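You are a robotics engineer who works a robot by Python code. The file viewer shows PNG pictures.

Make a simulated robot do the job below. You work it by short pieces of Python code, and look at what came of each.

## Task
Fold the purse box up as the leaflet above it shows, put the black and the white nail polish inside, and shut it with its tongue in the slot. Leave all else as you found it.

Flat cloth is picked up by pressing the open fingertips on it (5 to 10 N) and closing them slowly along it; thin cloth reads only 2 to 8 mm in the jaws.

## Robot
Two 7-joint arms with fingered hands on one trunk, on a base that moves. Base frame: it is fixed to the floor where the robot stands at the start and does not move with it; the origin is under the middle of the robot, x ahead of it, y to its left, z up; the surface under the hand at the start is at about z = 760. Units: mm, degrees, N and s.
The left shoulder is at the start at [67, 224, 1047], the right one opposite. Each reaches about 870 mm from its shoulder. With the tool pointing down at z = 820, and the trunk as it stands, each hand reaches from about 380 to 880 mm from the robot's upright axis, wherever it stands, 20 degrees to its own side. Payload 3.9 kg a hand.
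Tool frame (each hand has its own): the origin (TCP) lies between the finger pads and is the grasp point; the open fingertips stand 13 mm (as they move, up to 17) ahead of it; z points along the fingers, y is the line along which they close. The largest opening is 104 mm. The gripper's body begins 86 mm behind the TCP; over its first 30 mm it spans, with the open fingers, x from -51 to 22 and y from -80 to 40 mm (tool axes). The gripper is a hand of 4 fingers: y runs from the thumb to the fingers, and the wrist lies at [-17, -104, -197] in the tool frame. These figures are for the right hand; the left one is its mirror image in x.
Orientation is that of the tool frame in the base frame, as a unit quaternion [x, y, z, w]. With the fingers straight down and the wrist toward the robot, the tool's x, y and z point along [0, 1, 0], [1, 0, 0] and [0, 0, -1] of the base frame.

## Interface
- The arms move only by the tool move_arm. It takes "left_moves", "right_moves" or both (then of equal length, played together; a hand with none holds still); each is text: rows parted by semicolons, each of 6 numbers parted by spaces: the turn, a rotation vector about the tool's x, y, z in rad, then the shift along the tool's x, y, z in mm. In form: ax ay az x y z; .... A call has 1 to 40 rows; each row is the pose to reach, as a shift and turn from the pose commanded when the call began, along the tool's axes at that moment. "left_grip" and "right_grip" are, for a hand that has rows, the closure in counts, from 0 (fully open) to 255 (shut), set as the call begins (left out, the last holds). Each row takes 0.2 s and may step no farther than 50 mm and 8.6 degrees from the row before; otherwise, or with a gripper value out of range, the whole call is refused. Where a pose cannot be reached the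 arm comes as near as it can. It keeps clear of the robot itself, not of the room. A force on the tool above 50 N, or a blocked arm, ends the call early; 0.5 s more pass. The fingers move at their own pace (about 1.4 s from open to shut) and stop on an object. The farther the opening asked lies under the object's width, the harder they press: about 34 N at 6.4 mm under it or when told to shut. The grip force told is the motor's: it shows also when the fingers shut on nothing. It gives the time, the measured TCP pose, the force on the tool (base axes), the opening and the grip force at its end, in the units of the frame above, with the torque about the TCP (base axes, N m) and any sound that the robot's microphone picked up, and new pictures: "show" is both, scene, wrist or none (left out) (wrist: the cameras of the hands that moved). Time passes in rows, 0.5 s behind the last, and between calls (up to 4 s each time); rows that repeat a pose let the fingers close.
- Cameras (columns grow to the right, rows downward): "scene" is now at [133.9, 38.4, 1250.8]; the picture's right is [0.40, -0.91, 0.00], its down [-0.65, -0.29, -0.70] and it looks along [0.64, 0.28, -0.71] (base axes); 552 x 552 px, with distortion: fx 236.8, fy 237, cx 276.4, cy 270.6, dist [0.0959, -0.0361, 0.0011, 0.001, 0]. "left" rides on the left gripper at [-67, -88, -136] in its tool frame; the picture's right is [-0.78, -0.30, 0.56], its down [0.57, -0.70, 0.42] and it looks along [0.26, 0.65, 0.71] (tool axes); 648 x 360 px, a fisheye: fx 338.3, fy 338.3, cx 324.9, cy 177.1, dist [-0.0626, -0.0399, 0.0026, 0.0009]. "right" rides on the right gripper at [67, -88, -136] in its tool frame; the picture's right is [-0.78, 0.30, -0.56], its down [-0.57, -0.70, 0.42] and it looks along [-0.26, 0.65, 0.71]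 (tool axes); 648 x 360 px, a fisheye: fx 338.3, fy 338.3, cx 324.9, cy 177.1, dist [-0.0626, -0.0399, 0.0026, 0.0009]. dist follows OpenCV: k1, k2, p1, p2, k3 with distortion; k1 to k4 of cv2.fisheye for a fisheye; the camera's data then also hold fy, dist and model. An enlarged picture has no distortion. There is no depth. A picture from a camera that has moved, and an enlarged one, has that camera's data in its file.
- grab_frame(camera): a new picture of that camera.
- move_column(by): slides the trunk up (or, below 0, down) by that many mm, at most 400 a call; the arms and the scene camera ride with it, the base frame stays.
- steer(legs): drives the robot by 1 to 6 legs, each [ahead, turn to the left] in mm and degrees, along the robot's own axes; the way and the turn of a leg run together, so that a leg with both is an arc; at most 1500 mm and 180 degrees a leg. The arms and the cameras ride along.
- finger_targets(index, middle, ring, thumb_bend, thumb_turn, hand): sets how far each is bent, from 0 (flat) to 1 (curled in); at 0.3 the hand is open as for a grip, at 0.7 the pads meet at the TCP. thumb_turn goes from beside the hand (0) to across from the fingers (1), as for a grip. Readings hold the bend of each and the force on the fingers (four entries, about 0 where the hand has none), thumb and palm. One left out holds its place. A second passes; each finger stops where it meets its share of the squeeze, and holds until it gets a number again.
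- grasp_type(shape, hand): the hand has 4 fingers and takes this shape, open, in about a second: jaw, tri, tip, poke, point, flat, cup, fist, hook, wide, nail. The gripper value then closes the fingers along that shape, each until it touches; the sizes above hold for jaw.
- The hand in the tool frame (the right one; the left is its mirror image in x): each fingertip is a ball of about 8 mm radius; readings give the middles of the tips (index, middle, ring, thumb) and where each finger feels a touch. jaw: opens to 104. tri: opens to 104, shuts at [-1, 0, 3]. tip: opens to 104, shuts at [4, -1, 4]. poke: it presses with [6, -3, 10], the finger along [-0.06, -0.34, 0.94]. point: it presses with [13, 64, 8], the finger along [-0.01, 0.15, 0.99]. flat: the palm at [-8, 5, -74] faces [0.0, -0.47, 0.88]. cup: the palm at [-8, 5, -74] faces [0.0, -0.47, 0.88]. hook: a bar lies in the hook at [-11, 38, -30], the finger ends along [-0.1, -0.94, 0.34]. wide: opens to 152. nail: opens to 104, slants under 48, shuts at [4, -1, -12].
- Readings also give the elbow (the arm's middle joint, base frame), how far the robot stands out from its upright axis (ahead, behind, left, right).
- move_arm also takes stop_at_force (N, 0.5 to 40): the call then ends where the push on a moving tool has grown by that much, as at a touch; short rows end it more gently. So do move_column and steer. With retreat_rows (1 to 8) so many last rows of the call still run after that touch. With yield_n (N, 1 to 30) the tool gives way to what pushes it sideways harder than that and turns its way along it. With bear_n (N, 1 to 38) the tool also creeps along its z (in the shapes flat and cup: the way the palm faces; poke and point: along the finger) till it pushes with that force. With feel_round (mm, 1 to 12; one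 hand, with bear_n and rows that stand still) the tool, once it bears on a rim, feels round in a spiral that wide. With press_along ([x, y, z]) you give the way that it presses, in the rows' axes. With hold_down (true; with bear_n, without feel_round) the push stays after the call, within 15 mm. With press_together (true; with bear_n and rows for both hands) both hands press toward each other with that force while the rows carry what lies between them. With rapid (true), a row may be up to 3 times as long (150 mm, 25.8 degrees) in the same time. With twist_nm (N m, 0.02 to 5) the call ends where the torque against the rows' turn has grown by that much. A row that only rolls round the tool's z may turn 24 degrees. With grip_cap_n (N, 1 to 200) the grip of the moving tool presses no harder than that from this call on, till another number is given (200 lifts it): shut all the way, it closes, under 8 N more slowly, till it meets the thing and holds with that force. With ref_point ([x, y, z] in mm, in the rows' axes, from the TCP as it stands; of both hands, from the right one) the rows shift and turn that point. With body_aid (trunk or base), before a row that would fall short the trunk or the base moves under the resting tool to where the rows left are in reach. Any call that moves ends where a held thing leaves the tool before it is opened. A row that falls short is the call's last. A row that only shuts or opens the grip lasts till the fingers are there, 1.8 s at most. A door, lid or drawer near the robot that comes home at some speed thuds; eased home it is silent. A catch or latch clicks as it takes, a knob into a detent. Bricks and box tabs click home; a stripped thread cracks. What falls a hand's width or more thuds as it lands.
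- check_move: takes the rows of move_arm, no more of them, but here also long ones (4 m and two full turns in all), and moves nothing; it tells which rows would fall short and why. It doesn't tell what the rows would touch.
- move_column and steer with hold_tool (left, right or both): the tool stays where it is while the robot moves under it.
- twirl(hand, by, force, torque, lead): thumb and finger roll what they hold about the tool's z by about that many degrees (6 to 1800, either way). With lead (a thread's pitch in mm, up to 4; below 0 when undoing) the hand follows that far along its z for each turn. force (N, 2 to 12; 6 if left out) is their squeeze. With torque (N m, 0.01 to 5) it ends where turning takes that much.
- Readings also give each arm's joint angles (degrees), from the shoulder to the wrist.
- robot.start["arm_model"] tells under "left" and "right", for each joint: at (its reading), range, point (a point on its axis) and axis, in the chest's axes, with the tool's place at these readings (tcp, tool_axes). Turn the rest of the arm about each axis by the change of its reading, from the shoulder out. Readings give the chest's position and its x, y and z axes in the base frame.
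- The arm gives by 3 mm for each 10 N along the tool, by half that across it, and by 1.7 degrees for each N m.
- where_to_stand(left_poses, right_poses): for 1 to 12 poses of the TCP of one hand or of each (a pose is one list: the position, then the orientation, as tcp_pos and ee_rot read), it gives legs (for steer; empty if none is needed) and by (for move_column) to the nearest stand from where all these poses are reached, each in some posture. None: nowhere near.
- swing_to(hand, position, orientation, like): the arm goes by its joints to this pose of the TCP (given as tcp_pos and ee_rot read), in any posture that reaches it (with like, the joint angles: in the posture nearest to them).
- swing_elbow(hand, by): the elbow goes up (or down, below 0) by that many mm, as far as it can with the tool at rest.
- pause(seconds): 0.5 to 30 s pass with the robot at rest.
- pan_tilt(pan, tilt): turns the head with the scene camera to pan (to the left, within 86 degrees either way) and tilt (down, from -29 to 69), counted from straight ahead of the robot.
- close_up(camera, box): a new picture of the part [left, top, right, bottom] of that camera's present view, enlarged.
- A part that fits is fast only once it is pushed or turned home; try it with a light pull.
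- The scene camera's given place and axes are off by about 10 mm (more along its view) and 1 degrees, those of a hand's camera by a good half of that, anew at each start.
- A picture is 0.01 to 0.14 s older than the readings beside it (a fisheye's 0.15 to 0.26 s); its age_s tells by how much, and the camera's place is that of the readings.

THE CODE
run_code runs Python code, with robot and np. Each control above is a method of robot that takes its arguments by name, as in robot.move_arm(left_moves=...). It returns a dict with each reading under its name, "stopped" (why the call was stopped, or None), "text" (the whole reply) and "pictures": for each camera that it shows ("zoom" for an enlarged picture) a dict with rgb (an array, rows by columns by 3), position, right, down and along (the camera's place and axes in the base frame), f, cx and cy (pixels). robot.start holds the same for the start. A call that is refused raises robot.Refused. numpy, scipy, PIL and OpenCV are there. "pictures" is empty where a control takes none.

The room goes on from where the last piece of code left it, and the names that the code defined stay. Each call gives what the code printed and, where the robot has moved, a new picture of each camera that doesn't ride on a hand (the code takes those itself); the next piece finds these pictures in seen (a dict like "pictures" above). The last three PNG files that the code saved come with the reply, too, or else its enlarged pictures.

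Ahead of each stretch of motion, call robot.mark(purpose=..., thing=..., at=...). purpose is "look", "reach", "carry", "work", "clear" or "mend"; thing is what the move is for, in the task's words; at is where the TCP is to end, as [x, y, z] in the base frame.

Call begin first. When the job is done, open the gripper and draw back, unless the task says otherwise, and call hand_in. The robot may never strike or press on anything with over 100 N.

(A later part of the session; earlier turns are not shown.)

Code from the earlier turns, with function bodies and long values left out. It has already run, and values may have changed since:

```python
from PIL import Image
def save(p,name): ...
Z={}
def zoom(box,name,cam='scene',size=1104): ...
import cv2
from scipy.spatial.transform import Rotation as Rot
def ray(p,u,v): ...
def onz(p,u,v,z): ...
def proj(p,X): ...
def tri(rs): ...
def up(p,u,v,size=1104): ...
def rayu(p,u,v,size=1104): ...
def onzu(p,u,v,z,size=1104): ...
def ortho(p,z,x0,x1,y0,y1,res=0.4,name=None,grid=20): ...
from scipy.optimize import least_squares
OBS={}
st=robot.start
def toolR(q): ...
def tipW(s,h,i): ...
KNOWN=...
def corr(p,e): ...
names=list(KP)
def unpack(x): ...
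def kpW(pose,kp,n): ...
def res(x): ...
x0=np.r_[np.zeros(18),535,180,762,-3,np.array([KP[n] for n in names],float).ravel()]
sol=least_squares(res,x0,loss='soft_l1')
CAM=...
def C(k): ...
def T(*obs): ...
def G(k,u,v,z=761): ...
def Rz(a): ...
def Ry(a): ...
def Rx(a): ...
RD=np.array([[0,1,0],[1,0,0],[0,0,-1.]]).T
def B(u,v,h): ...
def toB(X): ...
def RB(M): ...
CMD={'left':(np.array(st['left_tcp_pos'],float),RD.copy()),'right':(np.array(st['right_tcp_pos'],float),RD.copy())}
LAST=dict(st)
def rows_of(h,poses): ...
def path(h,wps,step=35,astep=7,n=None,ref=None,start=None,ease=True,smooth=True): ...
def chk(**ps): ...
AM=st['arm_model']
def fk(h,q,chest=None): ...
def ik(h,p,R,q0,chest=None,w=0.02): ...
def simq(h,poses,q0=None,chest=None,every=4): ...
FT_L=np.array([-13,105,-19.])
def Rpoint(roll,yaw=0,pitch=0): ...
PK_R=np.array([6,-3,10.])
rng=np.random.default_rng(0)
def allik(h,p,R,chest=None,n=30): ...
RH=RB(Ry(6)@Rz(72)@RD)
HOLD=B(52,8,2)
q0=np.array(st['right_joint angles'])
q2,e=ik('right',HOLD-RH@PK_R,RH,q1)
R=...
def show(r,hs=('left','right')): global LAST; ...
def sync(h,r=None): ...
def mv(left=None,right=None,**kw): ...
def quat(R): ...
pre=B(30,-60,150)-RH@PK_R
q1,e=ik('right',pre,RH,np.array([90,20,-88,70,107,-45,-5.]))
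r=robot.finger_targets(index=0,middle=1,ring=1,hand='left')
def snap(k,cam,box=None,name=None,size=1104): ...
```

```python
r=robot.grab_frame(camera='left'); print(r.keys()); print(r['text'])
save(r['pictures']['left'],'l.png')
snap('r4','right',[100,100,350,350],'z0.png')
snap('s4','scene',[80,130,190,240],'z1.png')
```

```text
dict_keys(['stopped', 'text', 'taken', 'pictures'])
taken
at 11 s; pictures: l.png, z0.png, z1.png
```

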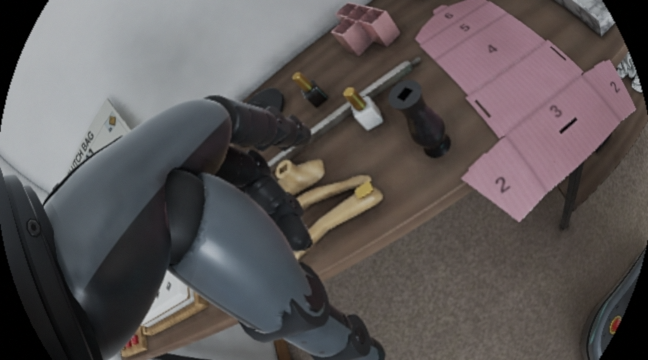

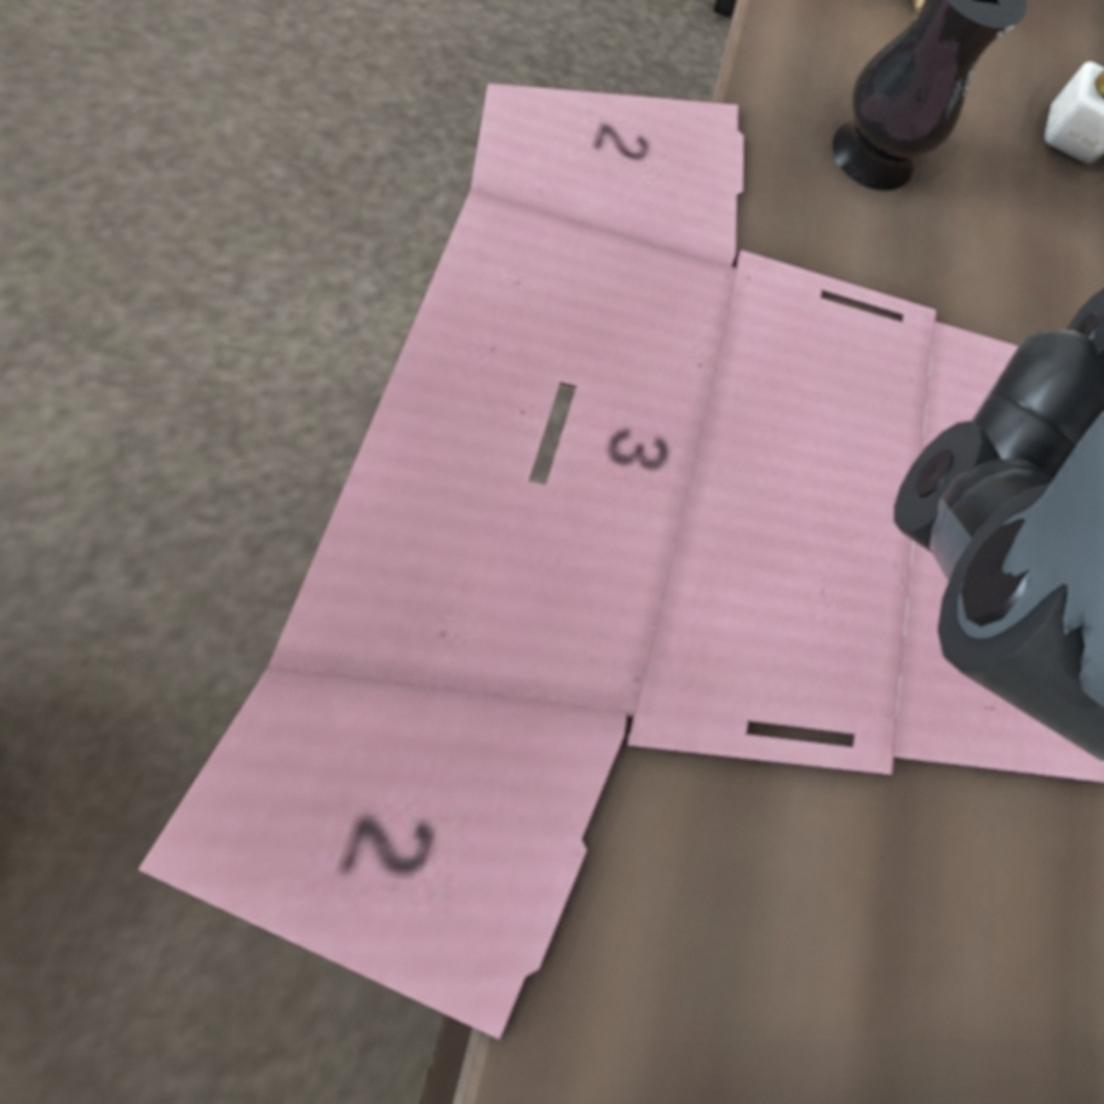

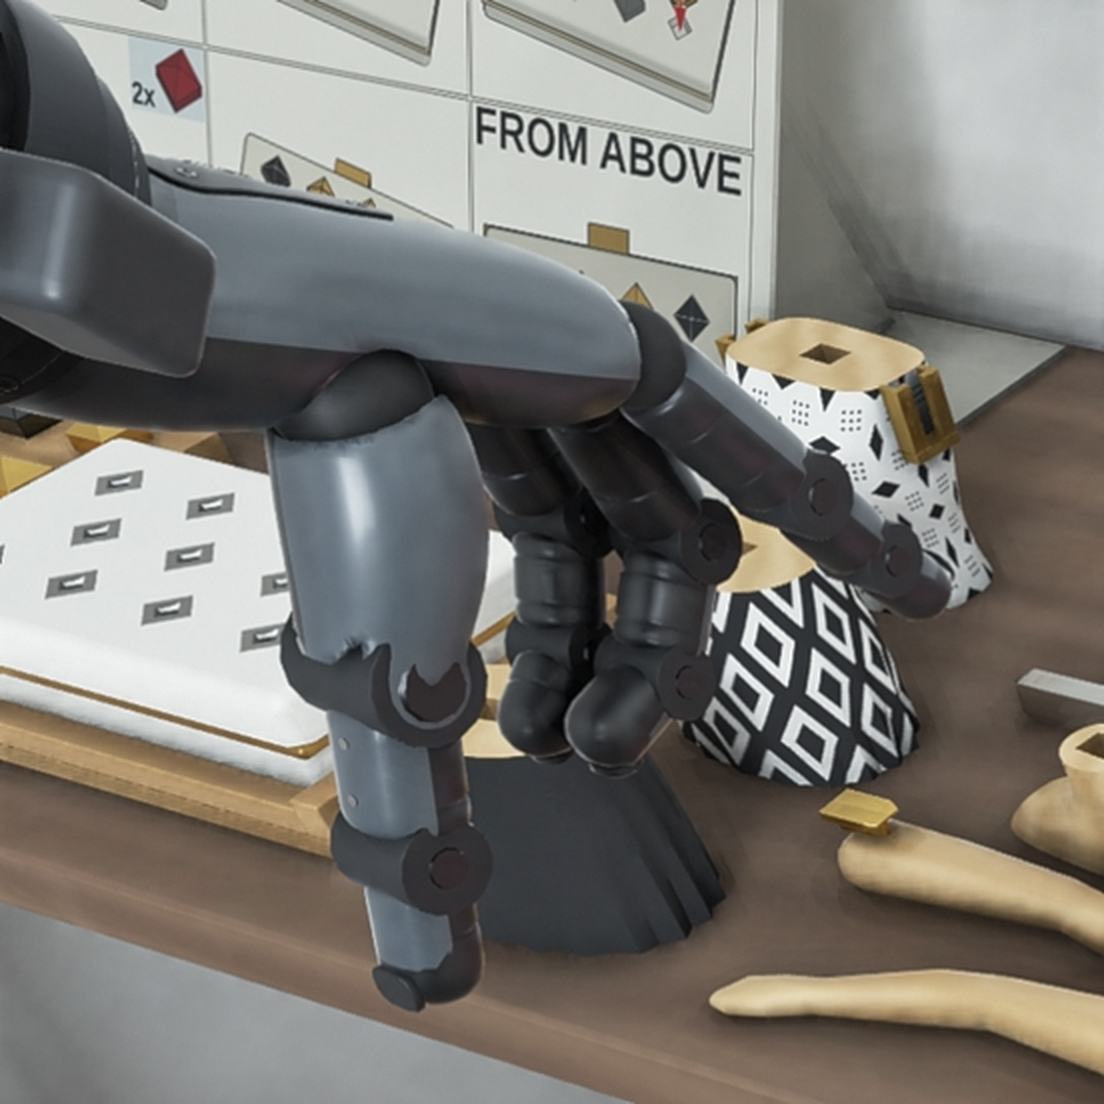

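```python
OBS['r4']=('right',dict(SF_L=(488,84),SB_L=(738,104),FF_L=(741,251),FB_L=(936,309),B4_L=(935,321),FB_R=(892,774),B4_R=(893,757),FF_R=(628,745),SF_R=(138,869),SB_R=(500,1039),H2f_R=(268,668),H2f_L=(472,188),sfo_L=(823,290),sfi_L=(820,298),sbo_L=(904,314),sbi_L=(902,322),sfi_R=(748,721),sfo_R=(746,735),sbi_R=(854,733),sbo_R=(853,747),tsf_L=(560,381),tsb_L=(577,385),tsf_R=(529,481),tsb_R=(546,485),H2b_R=(631,715),H2b_L=(735,266)))
KNOWN=[k for k in KNOWN if not(k[0]=='s_lh' and k[2][0]==868)]
sol=least_squares(res,sol.x,loss='soft_l1'); E,pose,kp=unpack(sol.x)
np.set_printoptions(precision=2)
print(E,pose,sol.cost,len(sol.fun)); print({n:kp[n].round(1).tolist() for n in names})
print(np.sqrt(np.diag(np.linalg.inv(sol.jac.T@sol.jac)))[18:22]); np.set_printoptions(precision=1)
BOX=dict(o=np.array([pose[0],pose[1],pose[2]-2]),yaw=pose[3])
FT_L=np.array([-15,100,-28.])
RP=Rpoint(-60)
pl=path('left',[(B(-60,205,90),Rpoint(-35,0,8)),(B(-62,185,-5),RP),(B(-62,160,-20),RP)],ref=FT_L,step=35,astep=6.5)
pr=path('right',[(B(48,2,60),RH),(B(52,8,18),RH)],ref=PK_R,n=len(pl))
print(len(pl));_=chk(left=pl,right=pr); _=simq('left',pl,every=2)
```

```text
{'scene': array([ 7.28,  8.71, -6.43, -0.14,  0.29,  0.09]), 'left': array([ 0.21, -0.4 ,  7.18,  0.05,  0.  ,  0.49]), 'right': array([ 1.46, -1.78, -5.93,  0.32,  0.22,  0.23])} [538.18 183.1  761.45  -3.23] 43.54627271301227 262
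{'FF': [1.3, 82.7], 'FB': [77.9, 82.6], 'B4': [78.2, 77.9], 'C5': [166.3, 77.3], 'T5': [214.0, 77.5], 'F6b': [214.3, 74.7], 'F6c': [233.7, 74.7], 'F6m': [249.0, 49.7], 'TGb': [260.1, 15.2], 'TGt': [272.6, 9.8], 'SF': [-93.1, 117.7], 'SB': [-12.1, 147.3], 'sbo': [65.0, 76.5], 'sbi': [65.0, 73.0], 'sfo': [32.6, 76.6], 'sfi': [32.4, 72.9], 'tsb': [-37.8, 16.4], 'tsf': [-42.6, 16.4], 'tabo': [-7.4, 133.6], 'tabi': [-2.9, 108.4], 'H2b': [-0.0, 75.1], 'H2f': [-85.5, 74.2]}
[0.65 0.41 2.1  0.21]
13
every row is in reach
left fingertips at the last pose, as now bent (base frame): [[473.0, 322.0, 723.0], [409.0, 310.0, 685.0], [411.0, 318.0, 668.0], [354.0, 275.0, 676.0]]
right fingertips at the last pose, as now bent (base frame): [[589.0, 181.0, 790.0], [612.0, 181.0, 831.0], [629.0, 171.0, 838.0], [585.0, 193.0, 823.0]]
0 [-17.  66.  40. 135.  73. -86.  26.] err 0.1 elbow [ 34. 497. 952.] wrist [ 326.  439. 1142.]
2 [-54.  71.  54. 139.  80. -52.  30.] err 0.2 elbow [ -57.  490. 1032.] wrist [ 291.  454. 1076.]
4 [-54.  61.  41. 141.  75. -40.  28.] err 0.2 elbow [-93. 465. 993.] wrist [260. 462. 997.]
6 [-54.  56.  29. 139.  77. -25.  23.] err 0.1 elbow [-107.  449.  972.] wrist [241. 462. 915.]
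8 [-48.  50.  20. 132.  97. -22.   3.] err 0.0 elbow [-104.  433.  934.] wrist [235. 462. 839.]
10 [-41.  35.  16. 123. 111. -31. -13.] err 0.0 elbow [-99. 381. 866.] wrist [231. 451. 765.]
12 [-40.  31.  12. 122. 110. -30. -17.] err 0.0 elbow [-99. 364. 852.] wrist [230. 422. 738.]
at 11 s; pictures: scene
```

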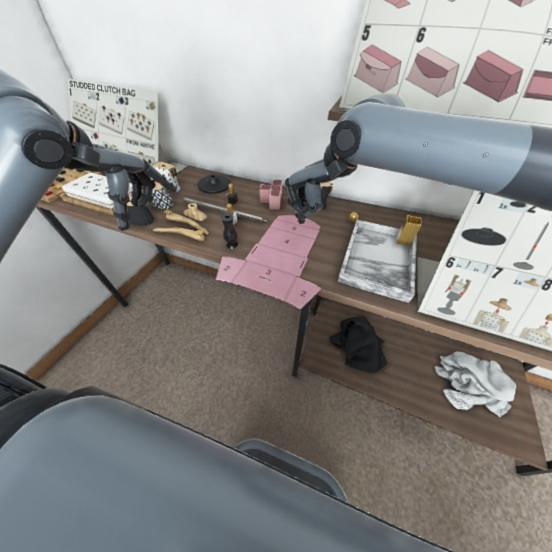

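```python
r=mv(left=pl,right=pr)
print(r['left_fingertips'],r['left_bend'],r['right_fingertips'],r['right_bend'],r['chest position'])
snap('r5','right',None,'r.png',1296);_=snap('l5','left',None,'l.png',1296)
```

```text
t 14.0 stopped: None
left tcp [406.8 295.8 689.4] off cmd [-0.4 -0.3 -1.2] 0.2 deg F [-0.1, -0.1, -0.3] M [-0.02, -0.01, 0.01] w 143.4 ff [0.1, 0.0, 0.0, 0.0, 0.1, 0.0] q [-36  12  19 123  93 -46 -11]
right tcp [596.9 189.1 785.9] off cmd [-1.3  0.4 -0.8] 0.1 deg F [0.5, -0.1, 1.0] M [0.02, 0.0, 0.05] w 0.0 ff [0.0, 0.0, 0.0, 0.0, 0.0, 0.0] q [ 89  17 -84  66 102 -44  -4]
  > left joints allow a turn about the tool's z of: [180.0, -160.0]
  > right joints allow a turn about the tool's z of: [100.0, -20.0]
[[-16.4, 95.0, -24.3], [10.1, -7.3, -55.5], [29.7, -10.0, -60.3], [-0.3, -59.6, 0.1]] [0.0, 1.0, 1.0, 0.3, 0.98] [[5.4, -10.9, -2.0], [-10.5, -4.6, -45.9], [-30.0, -7.0, -54.3], [17.4, -2.2, -35.3]] [0.75, 0.93, 0.95, 1.0, 0.85] [0.3, 0.7, 1047.4]
at 14 s; pictures: scene, r.png, l.png
```

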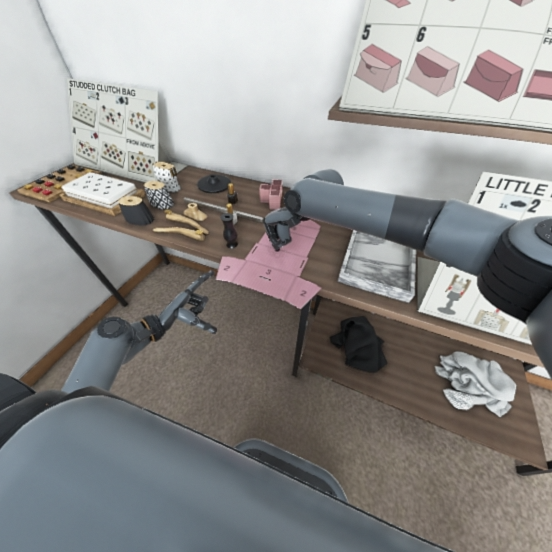

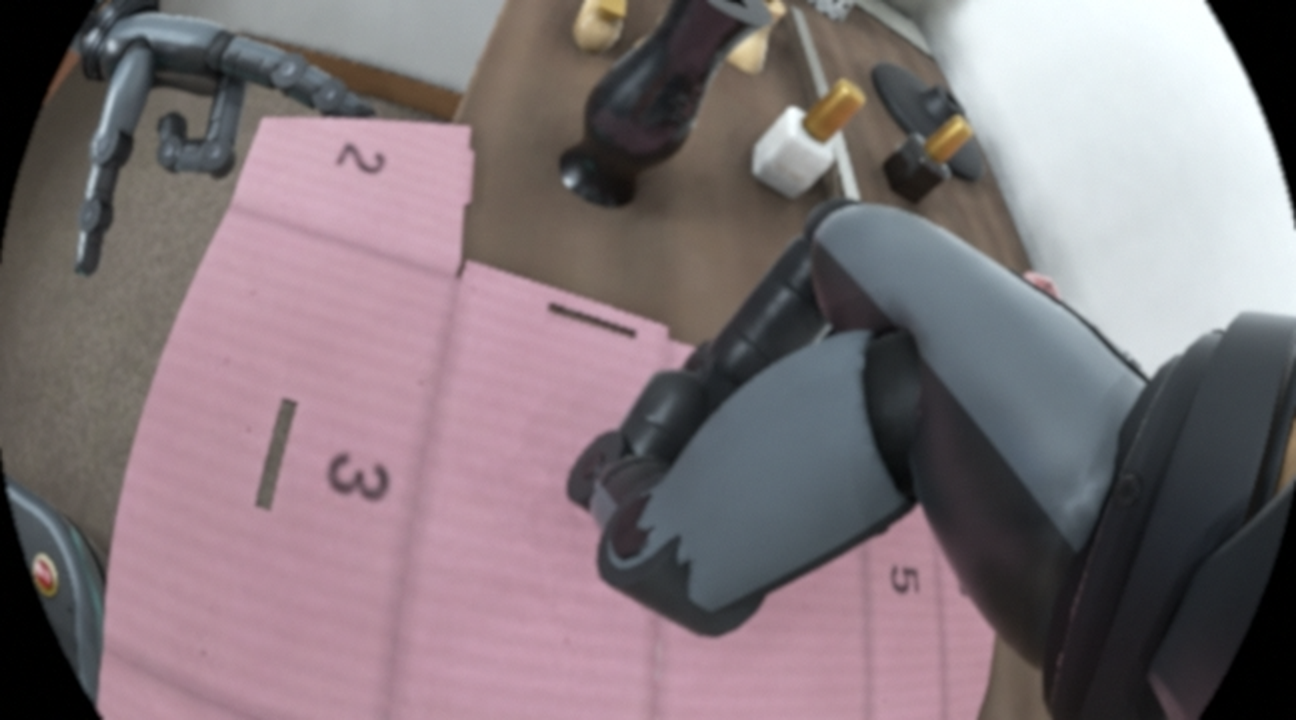

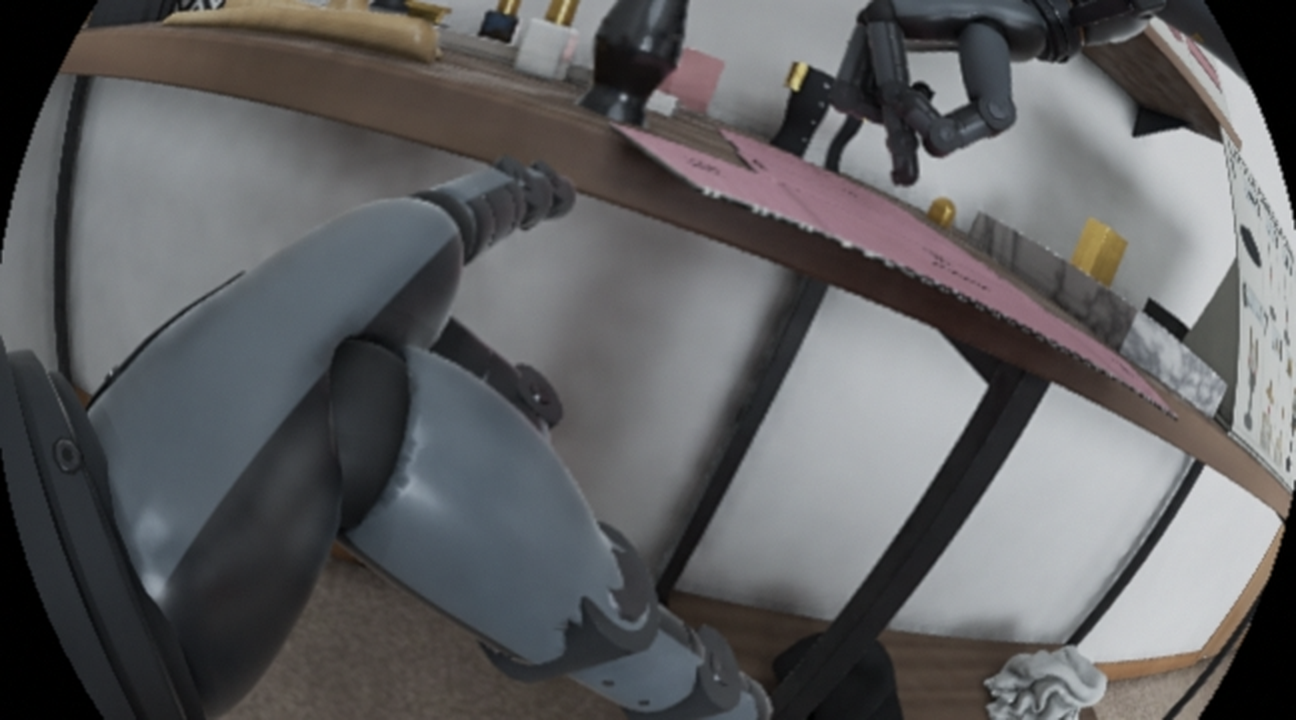

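```python
FT_L=np.array(r['left_fingertips'][0]); PK_R=np.array(r['right_fingertips'][0])
print(toB(tipW(r,'right',0)),toB(tipW(r,'left',0)))
snap('r5z','right',[90,30,350,290]); snap('l5z','left',[300,20,520,180])
p,R=CMD['right']
robot.mark(purpose='work',thing='purse box (hold its floor down)',at=(p-[0,0,19]).tolist())
r=mv(right=[(p,R)]*12,bear_n=7,hold_down=True,press_along=(R.T@np.array([0,0,-1.])).round(3).tolist())
print(r['right_fingertips'],toB(tipW(r,'right',0)),tipW(r,'right',0))
snap('r6','right',[90,20,350,280],'z0.png');_=snap('l6','left',[270,20,470,150],'z1.png')
```

```text
[50.   0.6 29.3] [-64.9 154.  -22.9]
t 16.9 stopped: None
right tcp [597.2 189.9 768.7] off cmd [ -1.    1.2 -18. ] 0.4 deg F [0.5, -0.1, 7.9] M [-0.05, 0.03, 0.01] w 0.0 ff [8.6, 0.1, 0.0, 0.0, 0.0, 0.1] q [ 87  15 -85  65 101 -43  -5]
  > left_mean force: [0.01, 0.06, -0.06]
  > right_mean force: [-0.48, -0.41, 3.74]
  > right_touch: [[0.8, -8.3, 7.4], -, -, -]
  > right joints allow a turn about the tool's z of: [100.0, -20.0]
[[5.9, -9.8, -1.6], [-10.5, -4.6, -45.9], [-30.0, -7.0, -54.3], [16.3, -0.9, -34.3]] [50.1  2.6 11.7] [588.3 182.9 771.1]
at 17 s; pictures: scene, z0.png, z1.png
```

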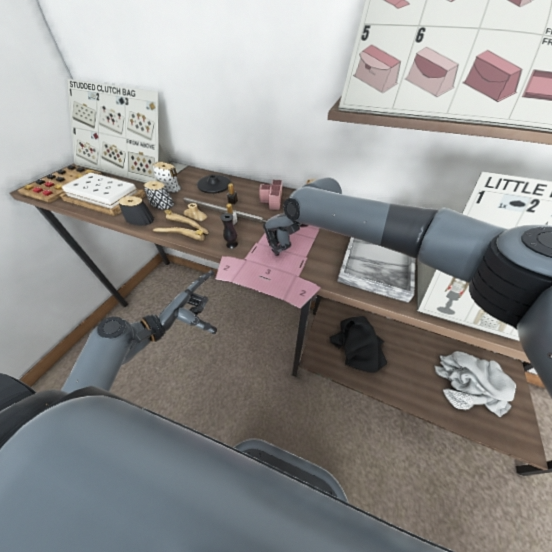

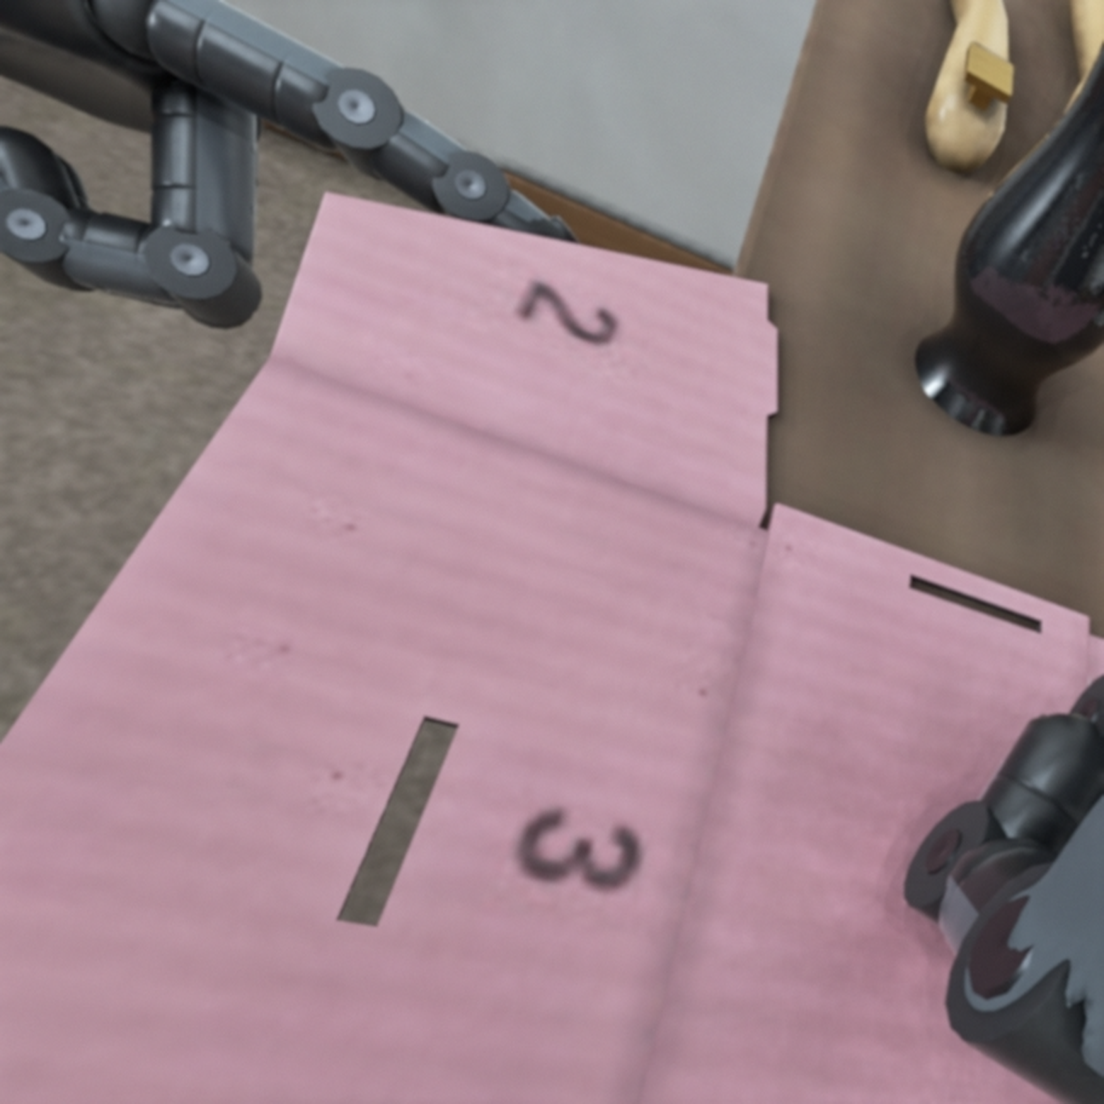

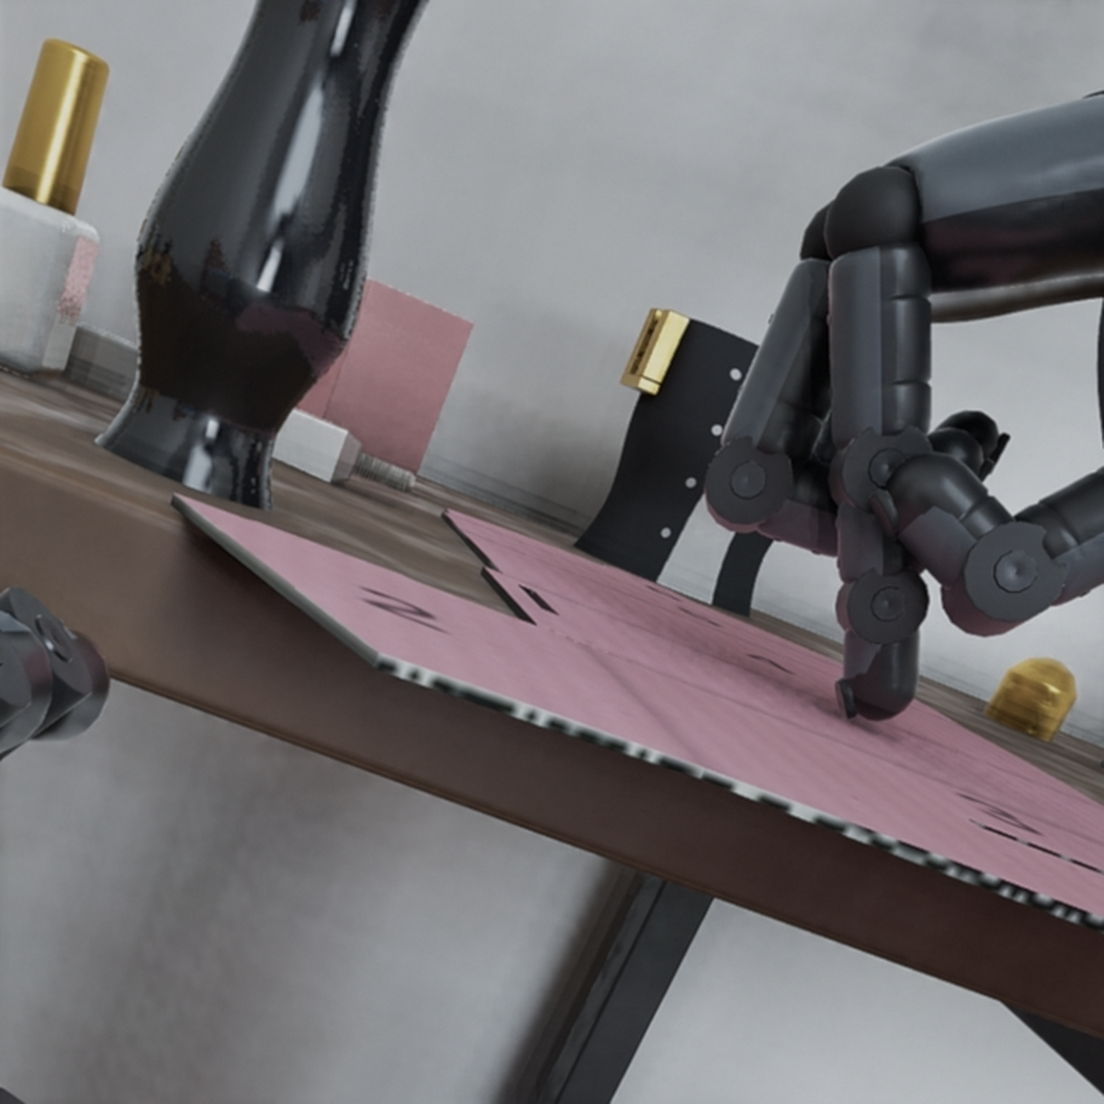

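```python
OBS['r6']=('right',dict(SF_L=(325,192),SB_L=(768,283),FF_L=(775,503),FB_L=(1088,616),H2f_L=(272,360),sfo_L=(912,574),sfi_L=(909,587),sbo_L=(1041,621),sbi_L=(1041,633),tsf_L=(425,715),tsb_L=(459,724),tsf_R=(337,920),tsb_R=(376,926),H2b_L=(764,527)))
OBS['l6']=('left',dict(SB_L=(175,494),SF_L=(381,655),FB_L=(484,567),FF_L=(532,616)))
KNOWN.append(('l6','left',(882,686),tipW(LAST,'right',0)))
EXTRA=[lambda E,pose,kp:[(pose[2]-761.6)/0.5]]
sol=least_squares(res,sol.x,loss='soft_l1'); E,pose,kp=unpack(sol.x)
np.set_printoptions(precision=2)
print(E,pose,sol.cost,len(sol.fun)); print({n:kp[n].round(1).tolist() for n in names})
print(np.sqrt(np.diag(np.linalg.inv(sol.jac.T@sol.jac)))[18:22]); np.set_printoptions(precision=1)
for k in ('r6','l6'):
    p=C(k); print(k,(proj(p,[kpW(pose,kp,n) for n in OBS[k][1]])-np.array([up(p,*OBS[k][1][n]) for n in OBS[k][1]])).T)
BOX=dict(o=np.array([pose[0],pose[1],pose[2]-1.6]),yaw=pose[3])
# folded model; hinges on the inner (upper) face
TH=1.6
def hinge(pt,ax,ang):
    Q=Rot.from_rotvec(np.array(ax,float)*np.radians(ang)).as_matrix(); pt=np.array(pt,float)
    M=np.eye(4);M[:3,:3]=Q;M[:3,3]=pt-Q@pt;return M
def frames(a):
    F={'floor':np.eye(4)}
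    F['front']=hinge([0.5,0,TH],[0,1,0],a.get('a3',0))
    F['sideL']=F['front']@hinge([0,74.2,TH],[1,0,0],a.get('aL',0))
    F['sideR']=F['front']@hinge([0,-74.2,TH],[-1,0,0],a.get('aR',0))
    F['back']=hinge([78.2,0,TH],[0,-1,0],a.get('a4',0))
    F['top']=F['back']@hinge([166.2,0,TH],[0,-1,0],a.get('a5',0))
    F['flap']=F['top']@hinge([214,0,TH],[0,-1,0],a.get('a6',0))
    F['tongue']=F['flap']@hinge([260,0,TH],[0,-1,0],a.get('at',0))
    return F
def sym(ps): return ps+[(u,-v) for u,v in ps[::-1]]
sideL=[(0,74.2),(-85.5,74.2),(-93,117.7),(-12.1,147.2),(-9.6,136),(-7.4,133.6),(-2.9,108.4),(-4.3,106)]
POLY=[('floor',sym([(1,82.6),(78,82.6)])),('floor',[(32.5,76.5),(65,76.5),(65,72.9),(32.5,72.9)]),('floor',[(32.5,-76.5),(65,-76.5),(65,-72.9),(32.5,-72.9)]),
('front',sym([(0,74.2),(-85.5,74.2)])),('front',sym([(-37.8,16.4),(-42.6,16.4)])),('sideL',sideL),('sideR',[(u,-v) for u,v in sideL]),
('back',sym([(78.2,77.5),(166.2,77.4)])),('top',sym([(166.2,77.4),(214,77.4)])),('flap',sym([(214,74.6),(233.6,74.6),(249,49.7),(260,15.2)])),('tongue',sym([(260,15.2),(265,15.2),(272.6,9.8)]))]
def PW(a,panel,u,v,h=TH,box=None):
    q=frames(a)[panel]@np.array([u,v,h,1.]); b=box or BOX
    return b['o']+Rz(b['yaw'])@q[:3]
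def overlay(k,a,name,size=1104,box=None,pts=()):
    p=C(k); im=p['rgb']; s=size/im.shape[1]
    im=np.array(Image.fromarray(im).resize((size,int(round(im.shape[0]*s))),Image.LANCZOS))
    for pan,po in POLY:
        W=np.array([PW(a,pan,u,v,box=box) for u,v in po+[po[0]]])
        W=np.concatenate([np.linspace(W[i],W[i+1],8) for i in range(len(W)-1)])
        if ((W-p['position'])@p['along']).min()<5: continue
        q=(proj(p,W)+.5)*s-.5
        cv2.polylines(im,[np.round(q*8).astype(np.int32)],False,(0,255,0),1,cv2.LINE_AA,3)
    for X in pts:
        q=(proj(p,X)[0]+.5)*s-.5; cv2.circle(im,tuple(int(round(c)) for c in q),3,(255,0,0),-1)
    Image.fromarray(im).save(name)
def sidept(s,th,u=-48,r=46,off=11):
    t=np.radians(th)
    return B(u,s*(74.2+r*np.cos(t)+off*np.sin(t)),TH+r*np.sin(t)-off*np.cos(t))
RPL=Rpoint(-60,-3)
pl=path('left',[(sidept(1,-8,u=-52,r=52),RPL)]+[(sidept(1,t),RPL) for t in range(5,106,10)],ref=FT_L,step=9)
print(len(pl));_=chk(left=pl)
overlay('l6',{},'z0.png',pts=[tipW(LAST,'left',0),tipW(LAST,'right',0)])
```

```text
{'scene': array([  8.75,   8.88, -10.45,  -0.08,   0.07,  -0.26]), 'left': array([-0.02, -1.41,  0.29, -0.42, -0.54,  0.5 ]), 'right': array([ 2.7 ,  0.63, -6.93,  0.96,  0.03,  0.17])} [537.77 184.2  762.19  -2.78] 102.07585637576342 301
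{'FF': [1.4, 83.3], 'FB': [78.2, 83.1], 'B4': [78.7, 78.4], 'C5': [167.6, 77.9], 'T5': [215.7, 78.0], 'F6b': [216.2, 75.5], 'F6c': [235.5, 75.2], 'F6m': [250.9, 50.0], 'TGb': [262.1, 15.3], 'TGt': [274.7, 9.8], 'SF': [-93.5, 118.3], 'SB': [-12.2, 148.0], 'sbo': [65.2, 76.9], 'sbi': [65.1, 73.4], 'sfo': [32.6, 77.1], 'sfi': [32.5, 73.3], 'tsb': [-37.9, 16.4], 'tsf': [-42.7, 16.4], 'tabo': [-7.4, 134.3], 'tabi': [-2.9, 109.0], 'H2b': [0.0, 75.5], 'H2f': [-85.5, 74.7]}
[0.36 0.32 0.52 0.13]
r6 [[ 0.1 -0.1  1.2  1.8 -0.7  0.3  0.7  1.1  0.9 -0.1 -0.1 -0.5 -0.2  0.1]
 [ 1.8  2.1 -0.3  0.6 -0.5  0.1  0.2 -0.2 -0.   1.3  0.9  1.3  1.6  0.6]]
l6 [[-0.5 -0.3 -0.6  1.9]
 [-3.1  0.3 -6.2  1.4]]
16
every row is in reach
left fingertips at the last pose, as now bent (base frame): [[494.0, 260.0, 810.0], [389.0, 267.0, 776.0], [385.0, 280.0, 761.0], [362.0, 199.0, 747.0]]
at 17 s; pictures: scene, z0.png
```

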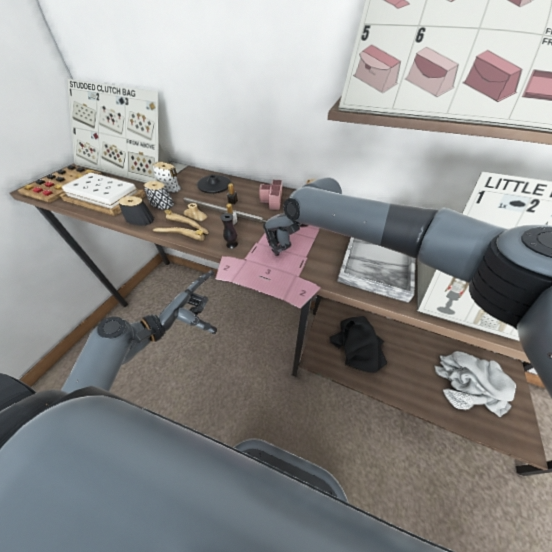

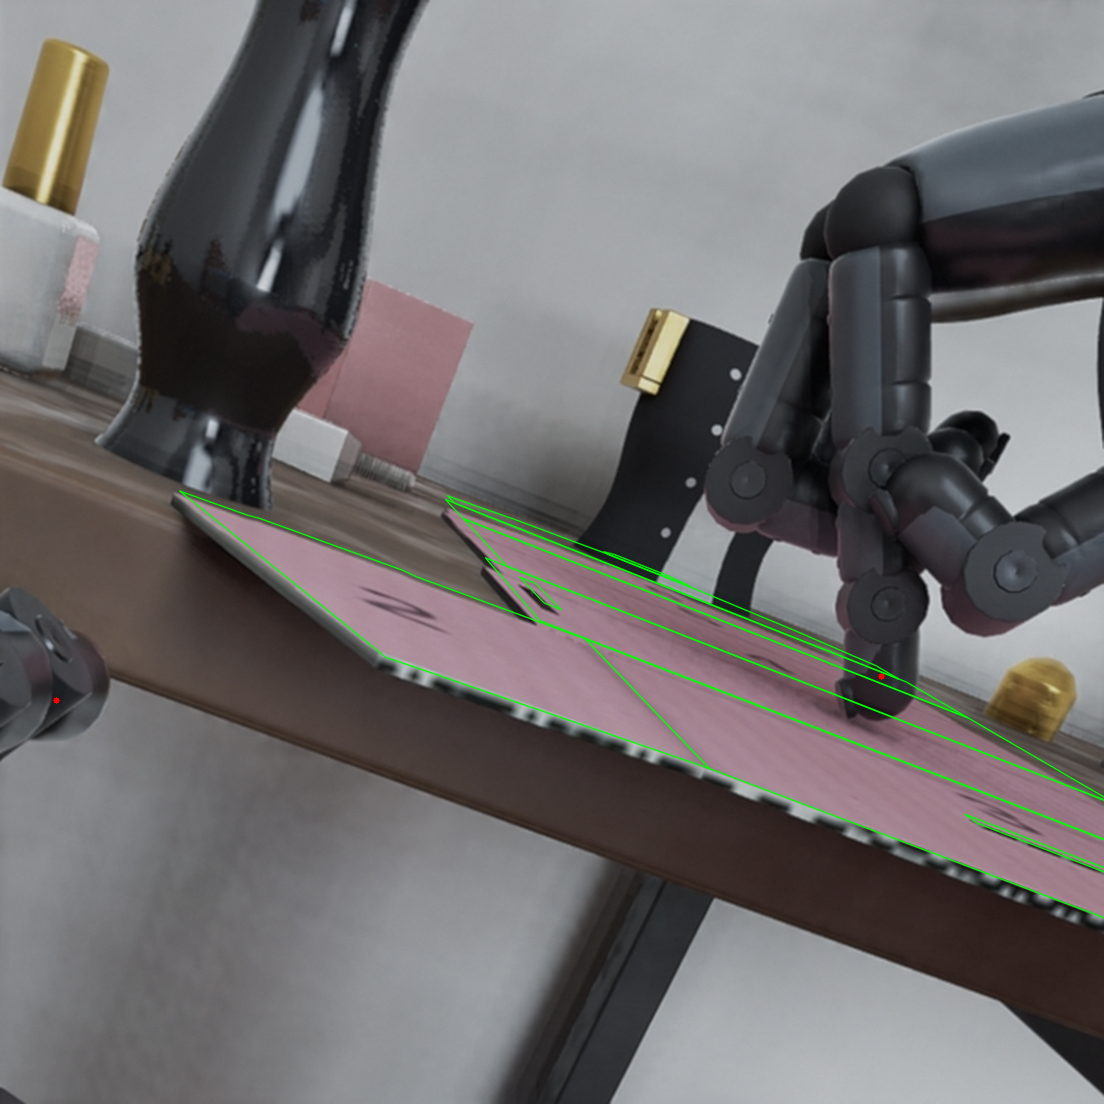

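```python
GRP=dict(s_tongue='s2',s_left='s2',box2='s2',s_lh='s2',R0='r0',R1='r0',R2='r0',L0='l0',L1='l0',r4='r4',r6='r6',l6='l6')
gl=sorted(set(GRP.values())); NX=len(x0)
def res2(x):
    E,pose,kp=unpack(x[:NX]); N={g:x[NX+6*i:NX+6*i+6] for i,g in enumerate(gl)}; r=[]
    for k,(c,o) in OBS.items():
        p=corr(Z[k],E[c]+N[GRP[k]])
        q=proj(p,[kpW(pose,kp,n) for n in o]); t=np.array([up(p,*o[n]) for n in o])
        r+=list(((q-t)/0.7).ravel())
    for k,c,uv,X in KNOWN:
        own=(k in('L1','L0','R0'))
        p=corr(Z[k],E[c]+(0 if own else N[GRP[k]])); d=np.linalg.norm(X-p['position'])
        r+=list((proj(p,X)[0]-np.array(up(p,*uv)))/(1.8/d*p['f']))
    r+=list(E['scene']/np.array([7,7,10,.7,.7,.7]))+list(E['left']/np.array([4,4,5,.4,.4,.4]))+list(E['right']/np.array([4,4,5,.4,.4,.4]))
    for g in gl: r+=list(N[g]/np.array([.7,.7,.7,.15,.15,.15]))
    r+=[kp['H2b'][0]/0.05,(pose[2]-761.6)/0.6]
    return np.array(r)
sol2=least_squares(res2,np.r_[sol.x,np.zeros(6*len(gl))],loss='soft_l1'); E,pose,kp=unpack(sol2.x[:NX])
np.set_printoptions(precision=2)
print(E,pose,sol2.cost,len(sol2.fun)); print({n:kp[n].round(1).tolist() for n in names}); print(dict(zip(gl,sol2.x[NX:].reshape(-1,6))))
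np.set_printoptions(precision=1)
BOX=dict(o=np.array([pose[0],pose[1],pose[2]-1.6]),yaw=pose[3])
RPL=Rpoint(-60,-3)
pl=path('left',[(sidept(1,-8,u=-52,r=52),RPL)]+[(sidept(1,t),RPL) for t in range(5,106,10)],ref=FT_L,step=9)
robot.mark(purpose='work',thing='purse box (fold left side flap 2 up)',at=pl[-1][0].tolist())
r=mv(left=pl); show(r)
snap('r7','right',[90,20,350,280],'z0.png');_=snap('l7','left',None,'l.png',1296)
```

```text
{'scene': array([ 6.67,  8.92, -9.33, -0.12,  0.33,  0.12]), 'left': array([-0.35, -0.39,  4.25,  0.09, -0.06,  0.55]), 'right': array([ 2.29, -0.93, -7.84,  0.24,  0.2 ,  0.26])} [537.86 182.89 761.88  -3.27] 71.02388521021076 336
{'FF': [1.3, 83.1], 'FB': [78.1, 82.9], 'B4': [78.4, 78.2], 'C5': [166.9, 77.6], 'T5': [214.8, 77.8], 'F6b': [215.1, 75.0], 'F6c': [234.6, 75.0], 'F6m': [250.0, 49.9], 'TGb': [261.1, 15.2], 'TGt': [273.7, 9.8], 'SF': [-93.6, 118.1], 'SB': [-12.2, 147.8], 'sbo': [65.2, 76.8], 'sbi': [65.2, 73.2], 'sfo': [32.7, 76.9], 'sfi': [32.5, 73.1], 'tsb': [-38.1, 16.4], 'tsf': [-42.8, 16.5], 'tabo': [-7.5, 134.1], 'tabi': [-3.0, 108.8], 'H2b': [0.0, 75.4], 'H2f': [-85.7, 74.5]}
{'l0': array([-0.11, -0.04,  0.29, -0.05, -0.03,  0.04]), 'l6': array([-0.45,  0.28, -0.48,  0.03, -0.05,  0.02]), 'r0': array([ 0.09, -0.39,  0.41,  0.06,  0.04,  0.03]), 'r4': array([-0.33, -0.69,  0.08,  0.13, -0.01,  0.05]), 'r6': array([ 0.55,  0.69, -0.77, -0.08,  0.03, -0.05]), 's2': array([ 0.05,  0.06, -0.03, -0.01,  0.01,  0.01])}
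t 20.6 stopped: None
left tcp [417.6 219.  762.8] off cmd [0.9 1.4 0.9] 0.3 deg F [-0.8, 0.3, -0.1] M [-0.01, -0.04, 0.04] w 151.0 ff [0.3, 0.0, 0.0, 0.0, 0.1, 0.0] q [-38  12   8 139  73 -41   8]
  > right_touch: [[3.0, 11.3, 13.2], -, -, -]
  > left joints allow a turn about the tool's z of: [200.0, -20.0]
t 20.6 stopped: None
left tcp [417.6 219.  762.8] off cmd [0.9 1.4 0.9] 0.3 deg F [-0.8, 0.3, -0.1] M [-0.01, -0.04, 0.04] w 151.0 ff [0.3, 0.0, 0.0, 0.0, 0.1, 0.0] q [-38  12   8 139  73 -41   8]
right tcp [597.1 190.1 775.8] off cmd [-0.1  0.2  7.1] 0.3 deg F [-0.2, 0.6, 5.4] M [0.07, -0.02, -0.01] w 0.0 ff [4.4, 0.0, 0.0, 0.0, 0.0, 0.0] q [ 88  16 -84  66 101 -44  -5]
  > right_touch: [[3.0, 11.3, 13.2], -, -, -]
  > left joints allow a turn about the tool's z of: [200.0, -20.0]
at 21 s; pictures: scene, z0.png, l.png
```

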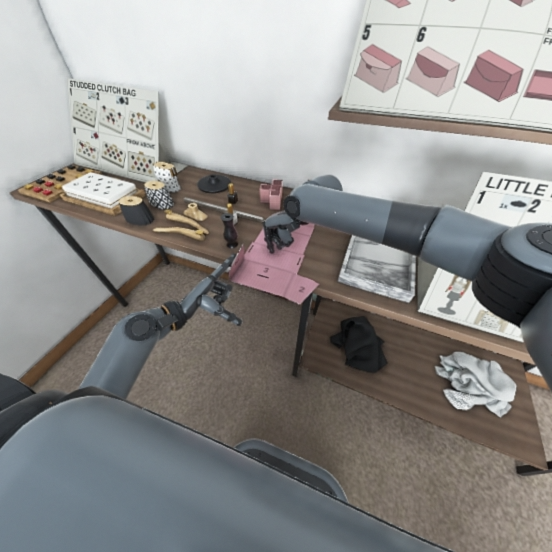

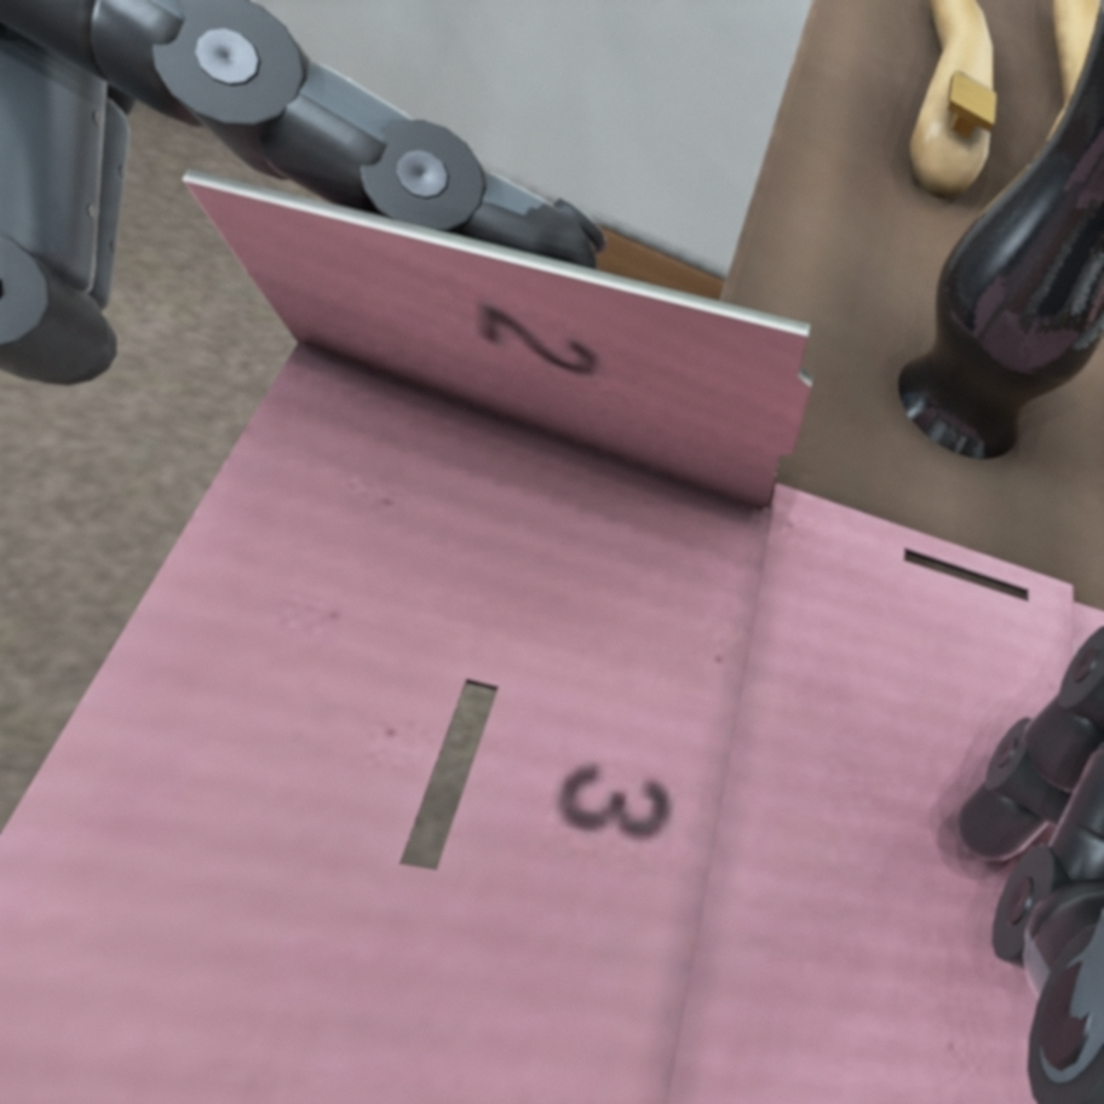

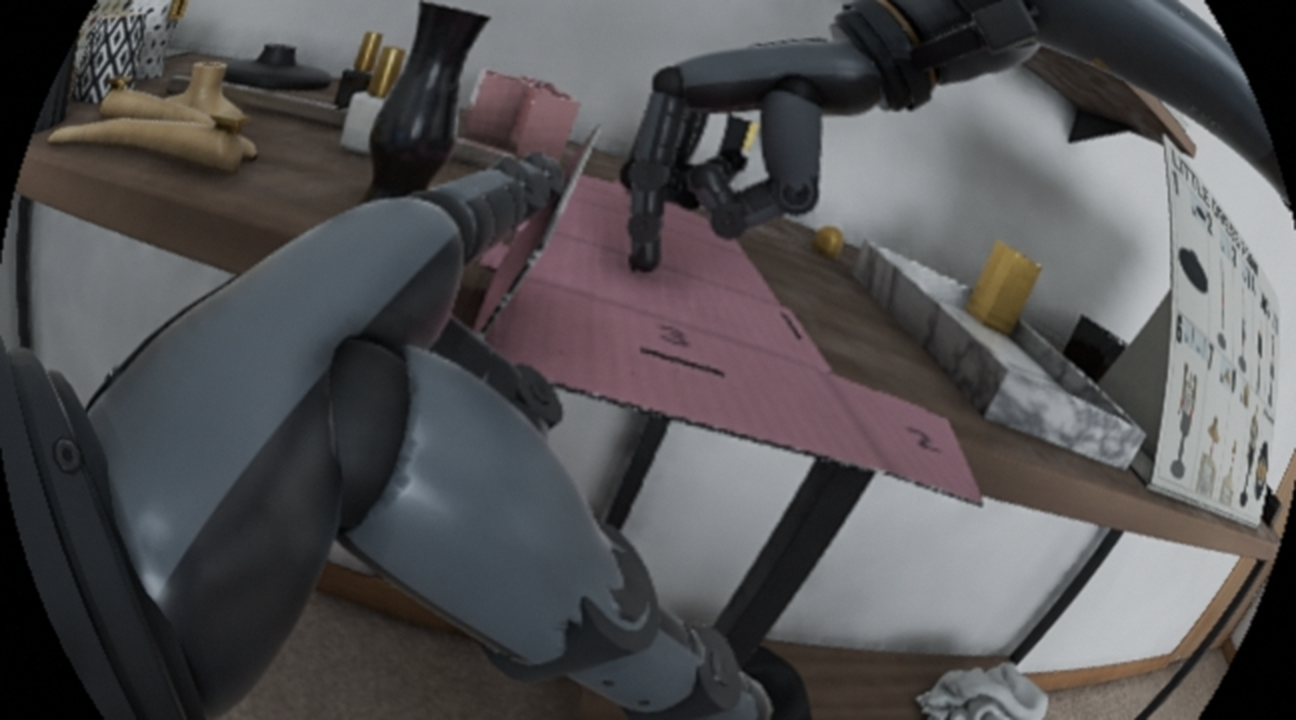

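```python
print(r['right_fingertips'],r['right_bend'],toB(tipW(r,'right',0)))
MP={'FF':('floor',1.2,82.8),'FB':('floor',78,82.7),'sfo':('floor',32.6,76.6),'sfi':('floor',32.5,72.9),'sbo':('floor',65,76.6),'sbi':('floor',65,72.9),
'H2f':('front',-85.5,74.2),'H2b':('front',0,74.6),'tsb':('front',-37.9,16.4),'tsf':('front',-42.7,16.4),'SF':('side',-93.2,117.8),'SB':('side',-12.1,147.3),'tabo':('side',-7.4,133.7),'tabi':('side',-2.9,108.5),
'B4':('back',78.3,77.9),'C5':('back',166.4,77.4),'T5':('top',214.2,77.6),'F6b':('flap',214.4,74.7),'F6c':('flap',233.8,74.7),'F6m':('flap',249.2,49.7),'TGb':('flap',260.2,15.2),'TGt':('tongue',272.8,9.8)}
def MW(n,a,box=None):
    t=n.split('_'); pan,u,v=MP[t[0]]; s=t[1]
    if pan=='side': pan+=s
    return PW(a,pan,u,v*(1 if s=='L' else -1),0 if len(t)>2 else TH,box)
ANG={}
def fit(obs,free,pose_free=True,set_=True,sig=(.7,.15)):
    global BOX
    ks=list(obs)
    def un(x):
        b=dict(o=BOX['o']+[x[0],x[1],0],yaw=BOX['yaw']+x[2]); a=dict(ANG); a.update(zip(free,x[3:3+len(free)])); return b,a,x[3+len(free):].reshape(-1,6)
    def f(x):
        b,a,N=un(x); r=[]
        for k,nz in zip(ks,N):
            p=corr(Z[k],E[CAM[k]]+nz); o=obs[k]; size=o.get('size',1104); ns=[n for n in o if n!='size']
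            r+=list((proj(p,[MW(n,a,b) for n in ns])-np.array([up(p,*o[n],size) for n in ns])).ravel()/0.8)
            r+=list(nz/np.repeat(sig,3))
        return np.r_[r,x[:3]/(200 if pose_free else .01)]
    s=least_squares(f,np.r_[0,0,0,[ANG.get(n,0) for n in free],np.zeros(6*len(ks))],loss='soft_l1')
    b,a,N=un(s.x); sd=np.sqrt(np.diag(np.linalg.pinv(s.jac.T@s.jac)))
    print('shift',s.x[:3],'box',b['o'],round(b['yaw'],2),{n:round(a[n],1) for n in free},'sd',sd[:3+len(free)],'cost %.1f/%d'%(s.cost,len(s.fun)),'max %.1f'%np.abs(s.fun).max())
    if set_: BOX=b; ANG.update(a)
    return s
ANG.update(aL=100)
s=fit({'r7':dict(SF_L=(183,181),SB_L=(808,335),H2f_L=(298,343),FF_L=(777,483),FB_L=(1073,585),sfo_L=(906,548),sfi_L=(904,562),sbo_L=(1028,589),sbi_L=(1028,601),tsf_L=(467,678),tsb_L=(498,686),tsf_R=(399,863),tsb_R=(437,869)),
 'l7':dict(size=1296,SF_R=(981,500),SB_R=(947,419),FF_R=(832,371),SB_L=(600,127))},['a3','aL','aR'])
print(toB(tipW(r,'right',0)),toB(tipW(r,'left',0)))
overlay('l7',ANG,'l.png',1296)
```

```text
[[7.3, 8.1, 4.8], [-10.5, -4.6, -45.9], [-30.0, -7.0, -54.3], [6.6, -3.4, -40.2]] [0.67, 0.93, 0.95, 1.0, 1.0] [53.8 20.6 11.2]
shift [ 4.2 15.2  2. ] box [542.  198.1 760.3] -1.28 {'a3': np.float64(2.5), 'aL': np.float64(110.3), 'aR': np.float64(0.4)} sd [0.9 1.2 0.2 0.2 0.2 1.2] cost 17.2/49 max 6.4
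[50.7  3.4 11.2] [-44.9  69.3  55.1]
at 21 s; pictures: l.png
```

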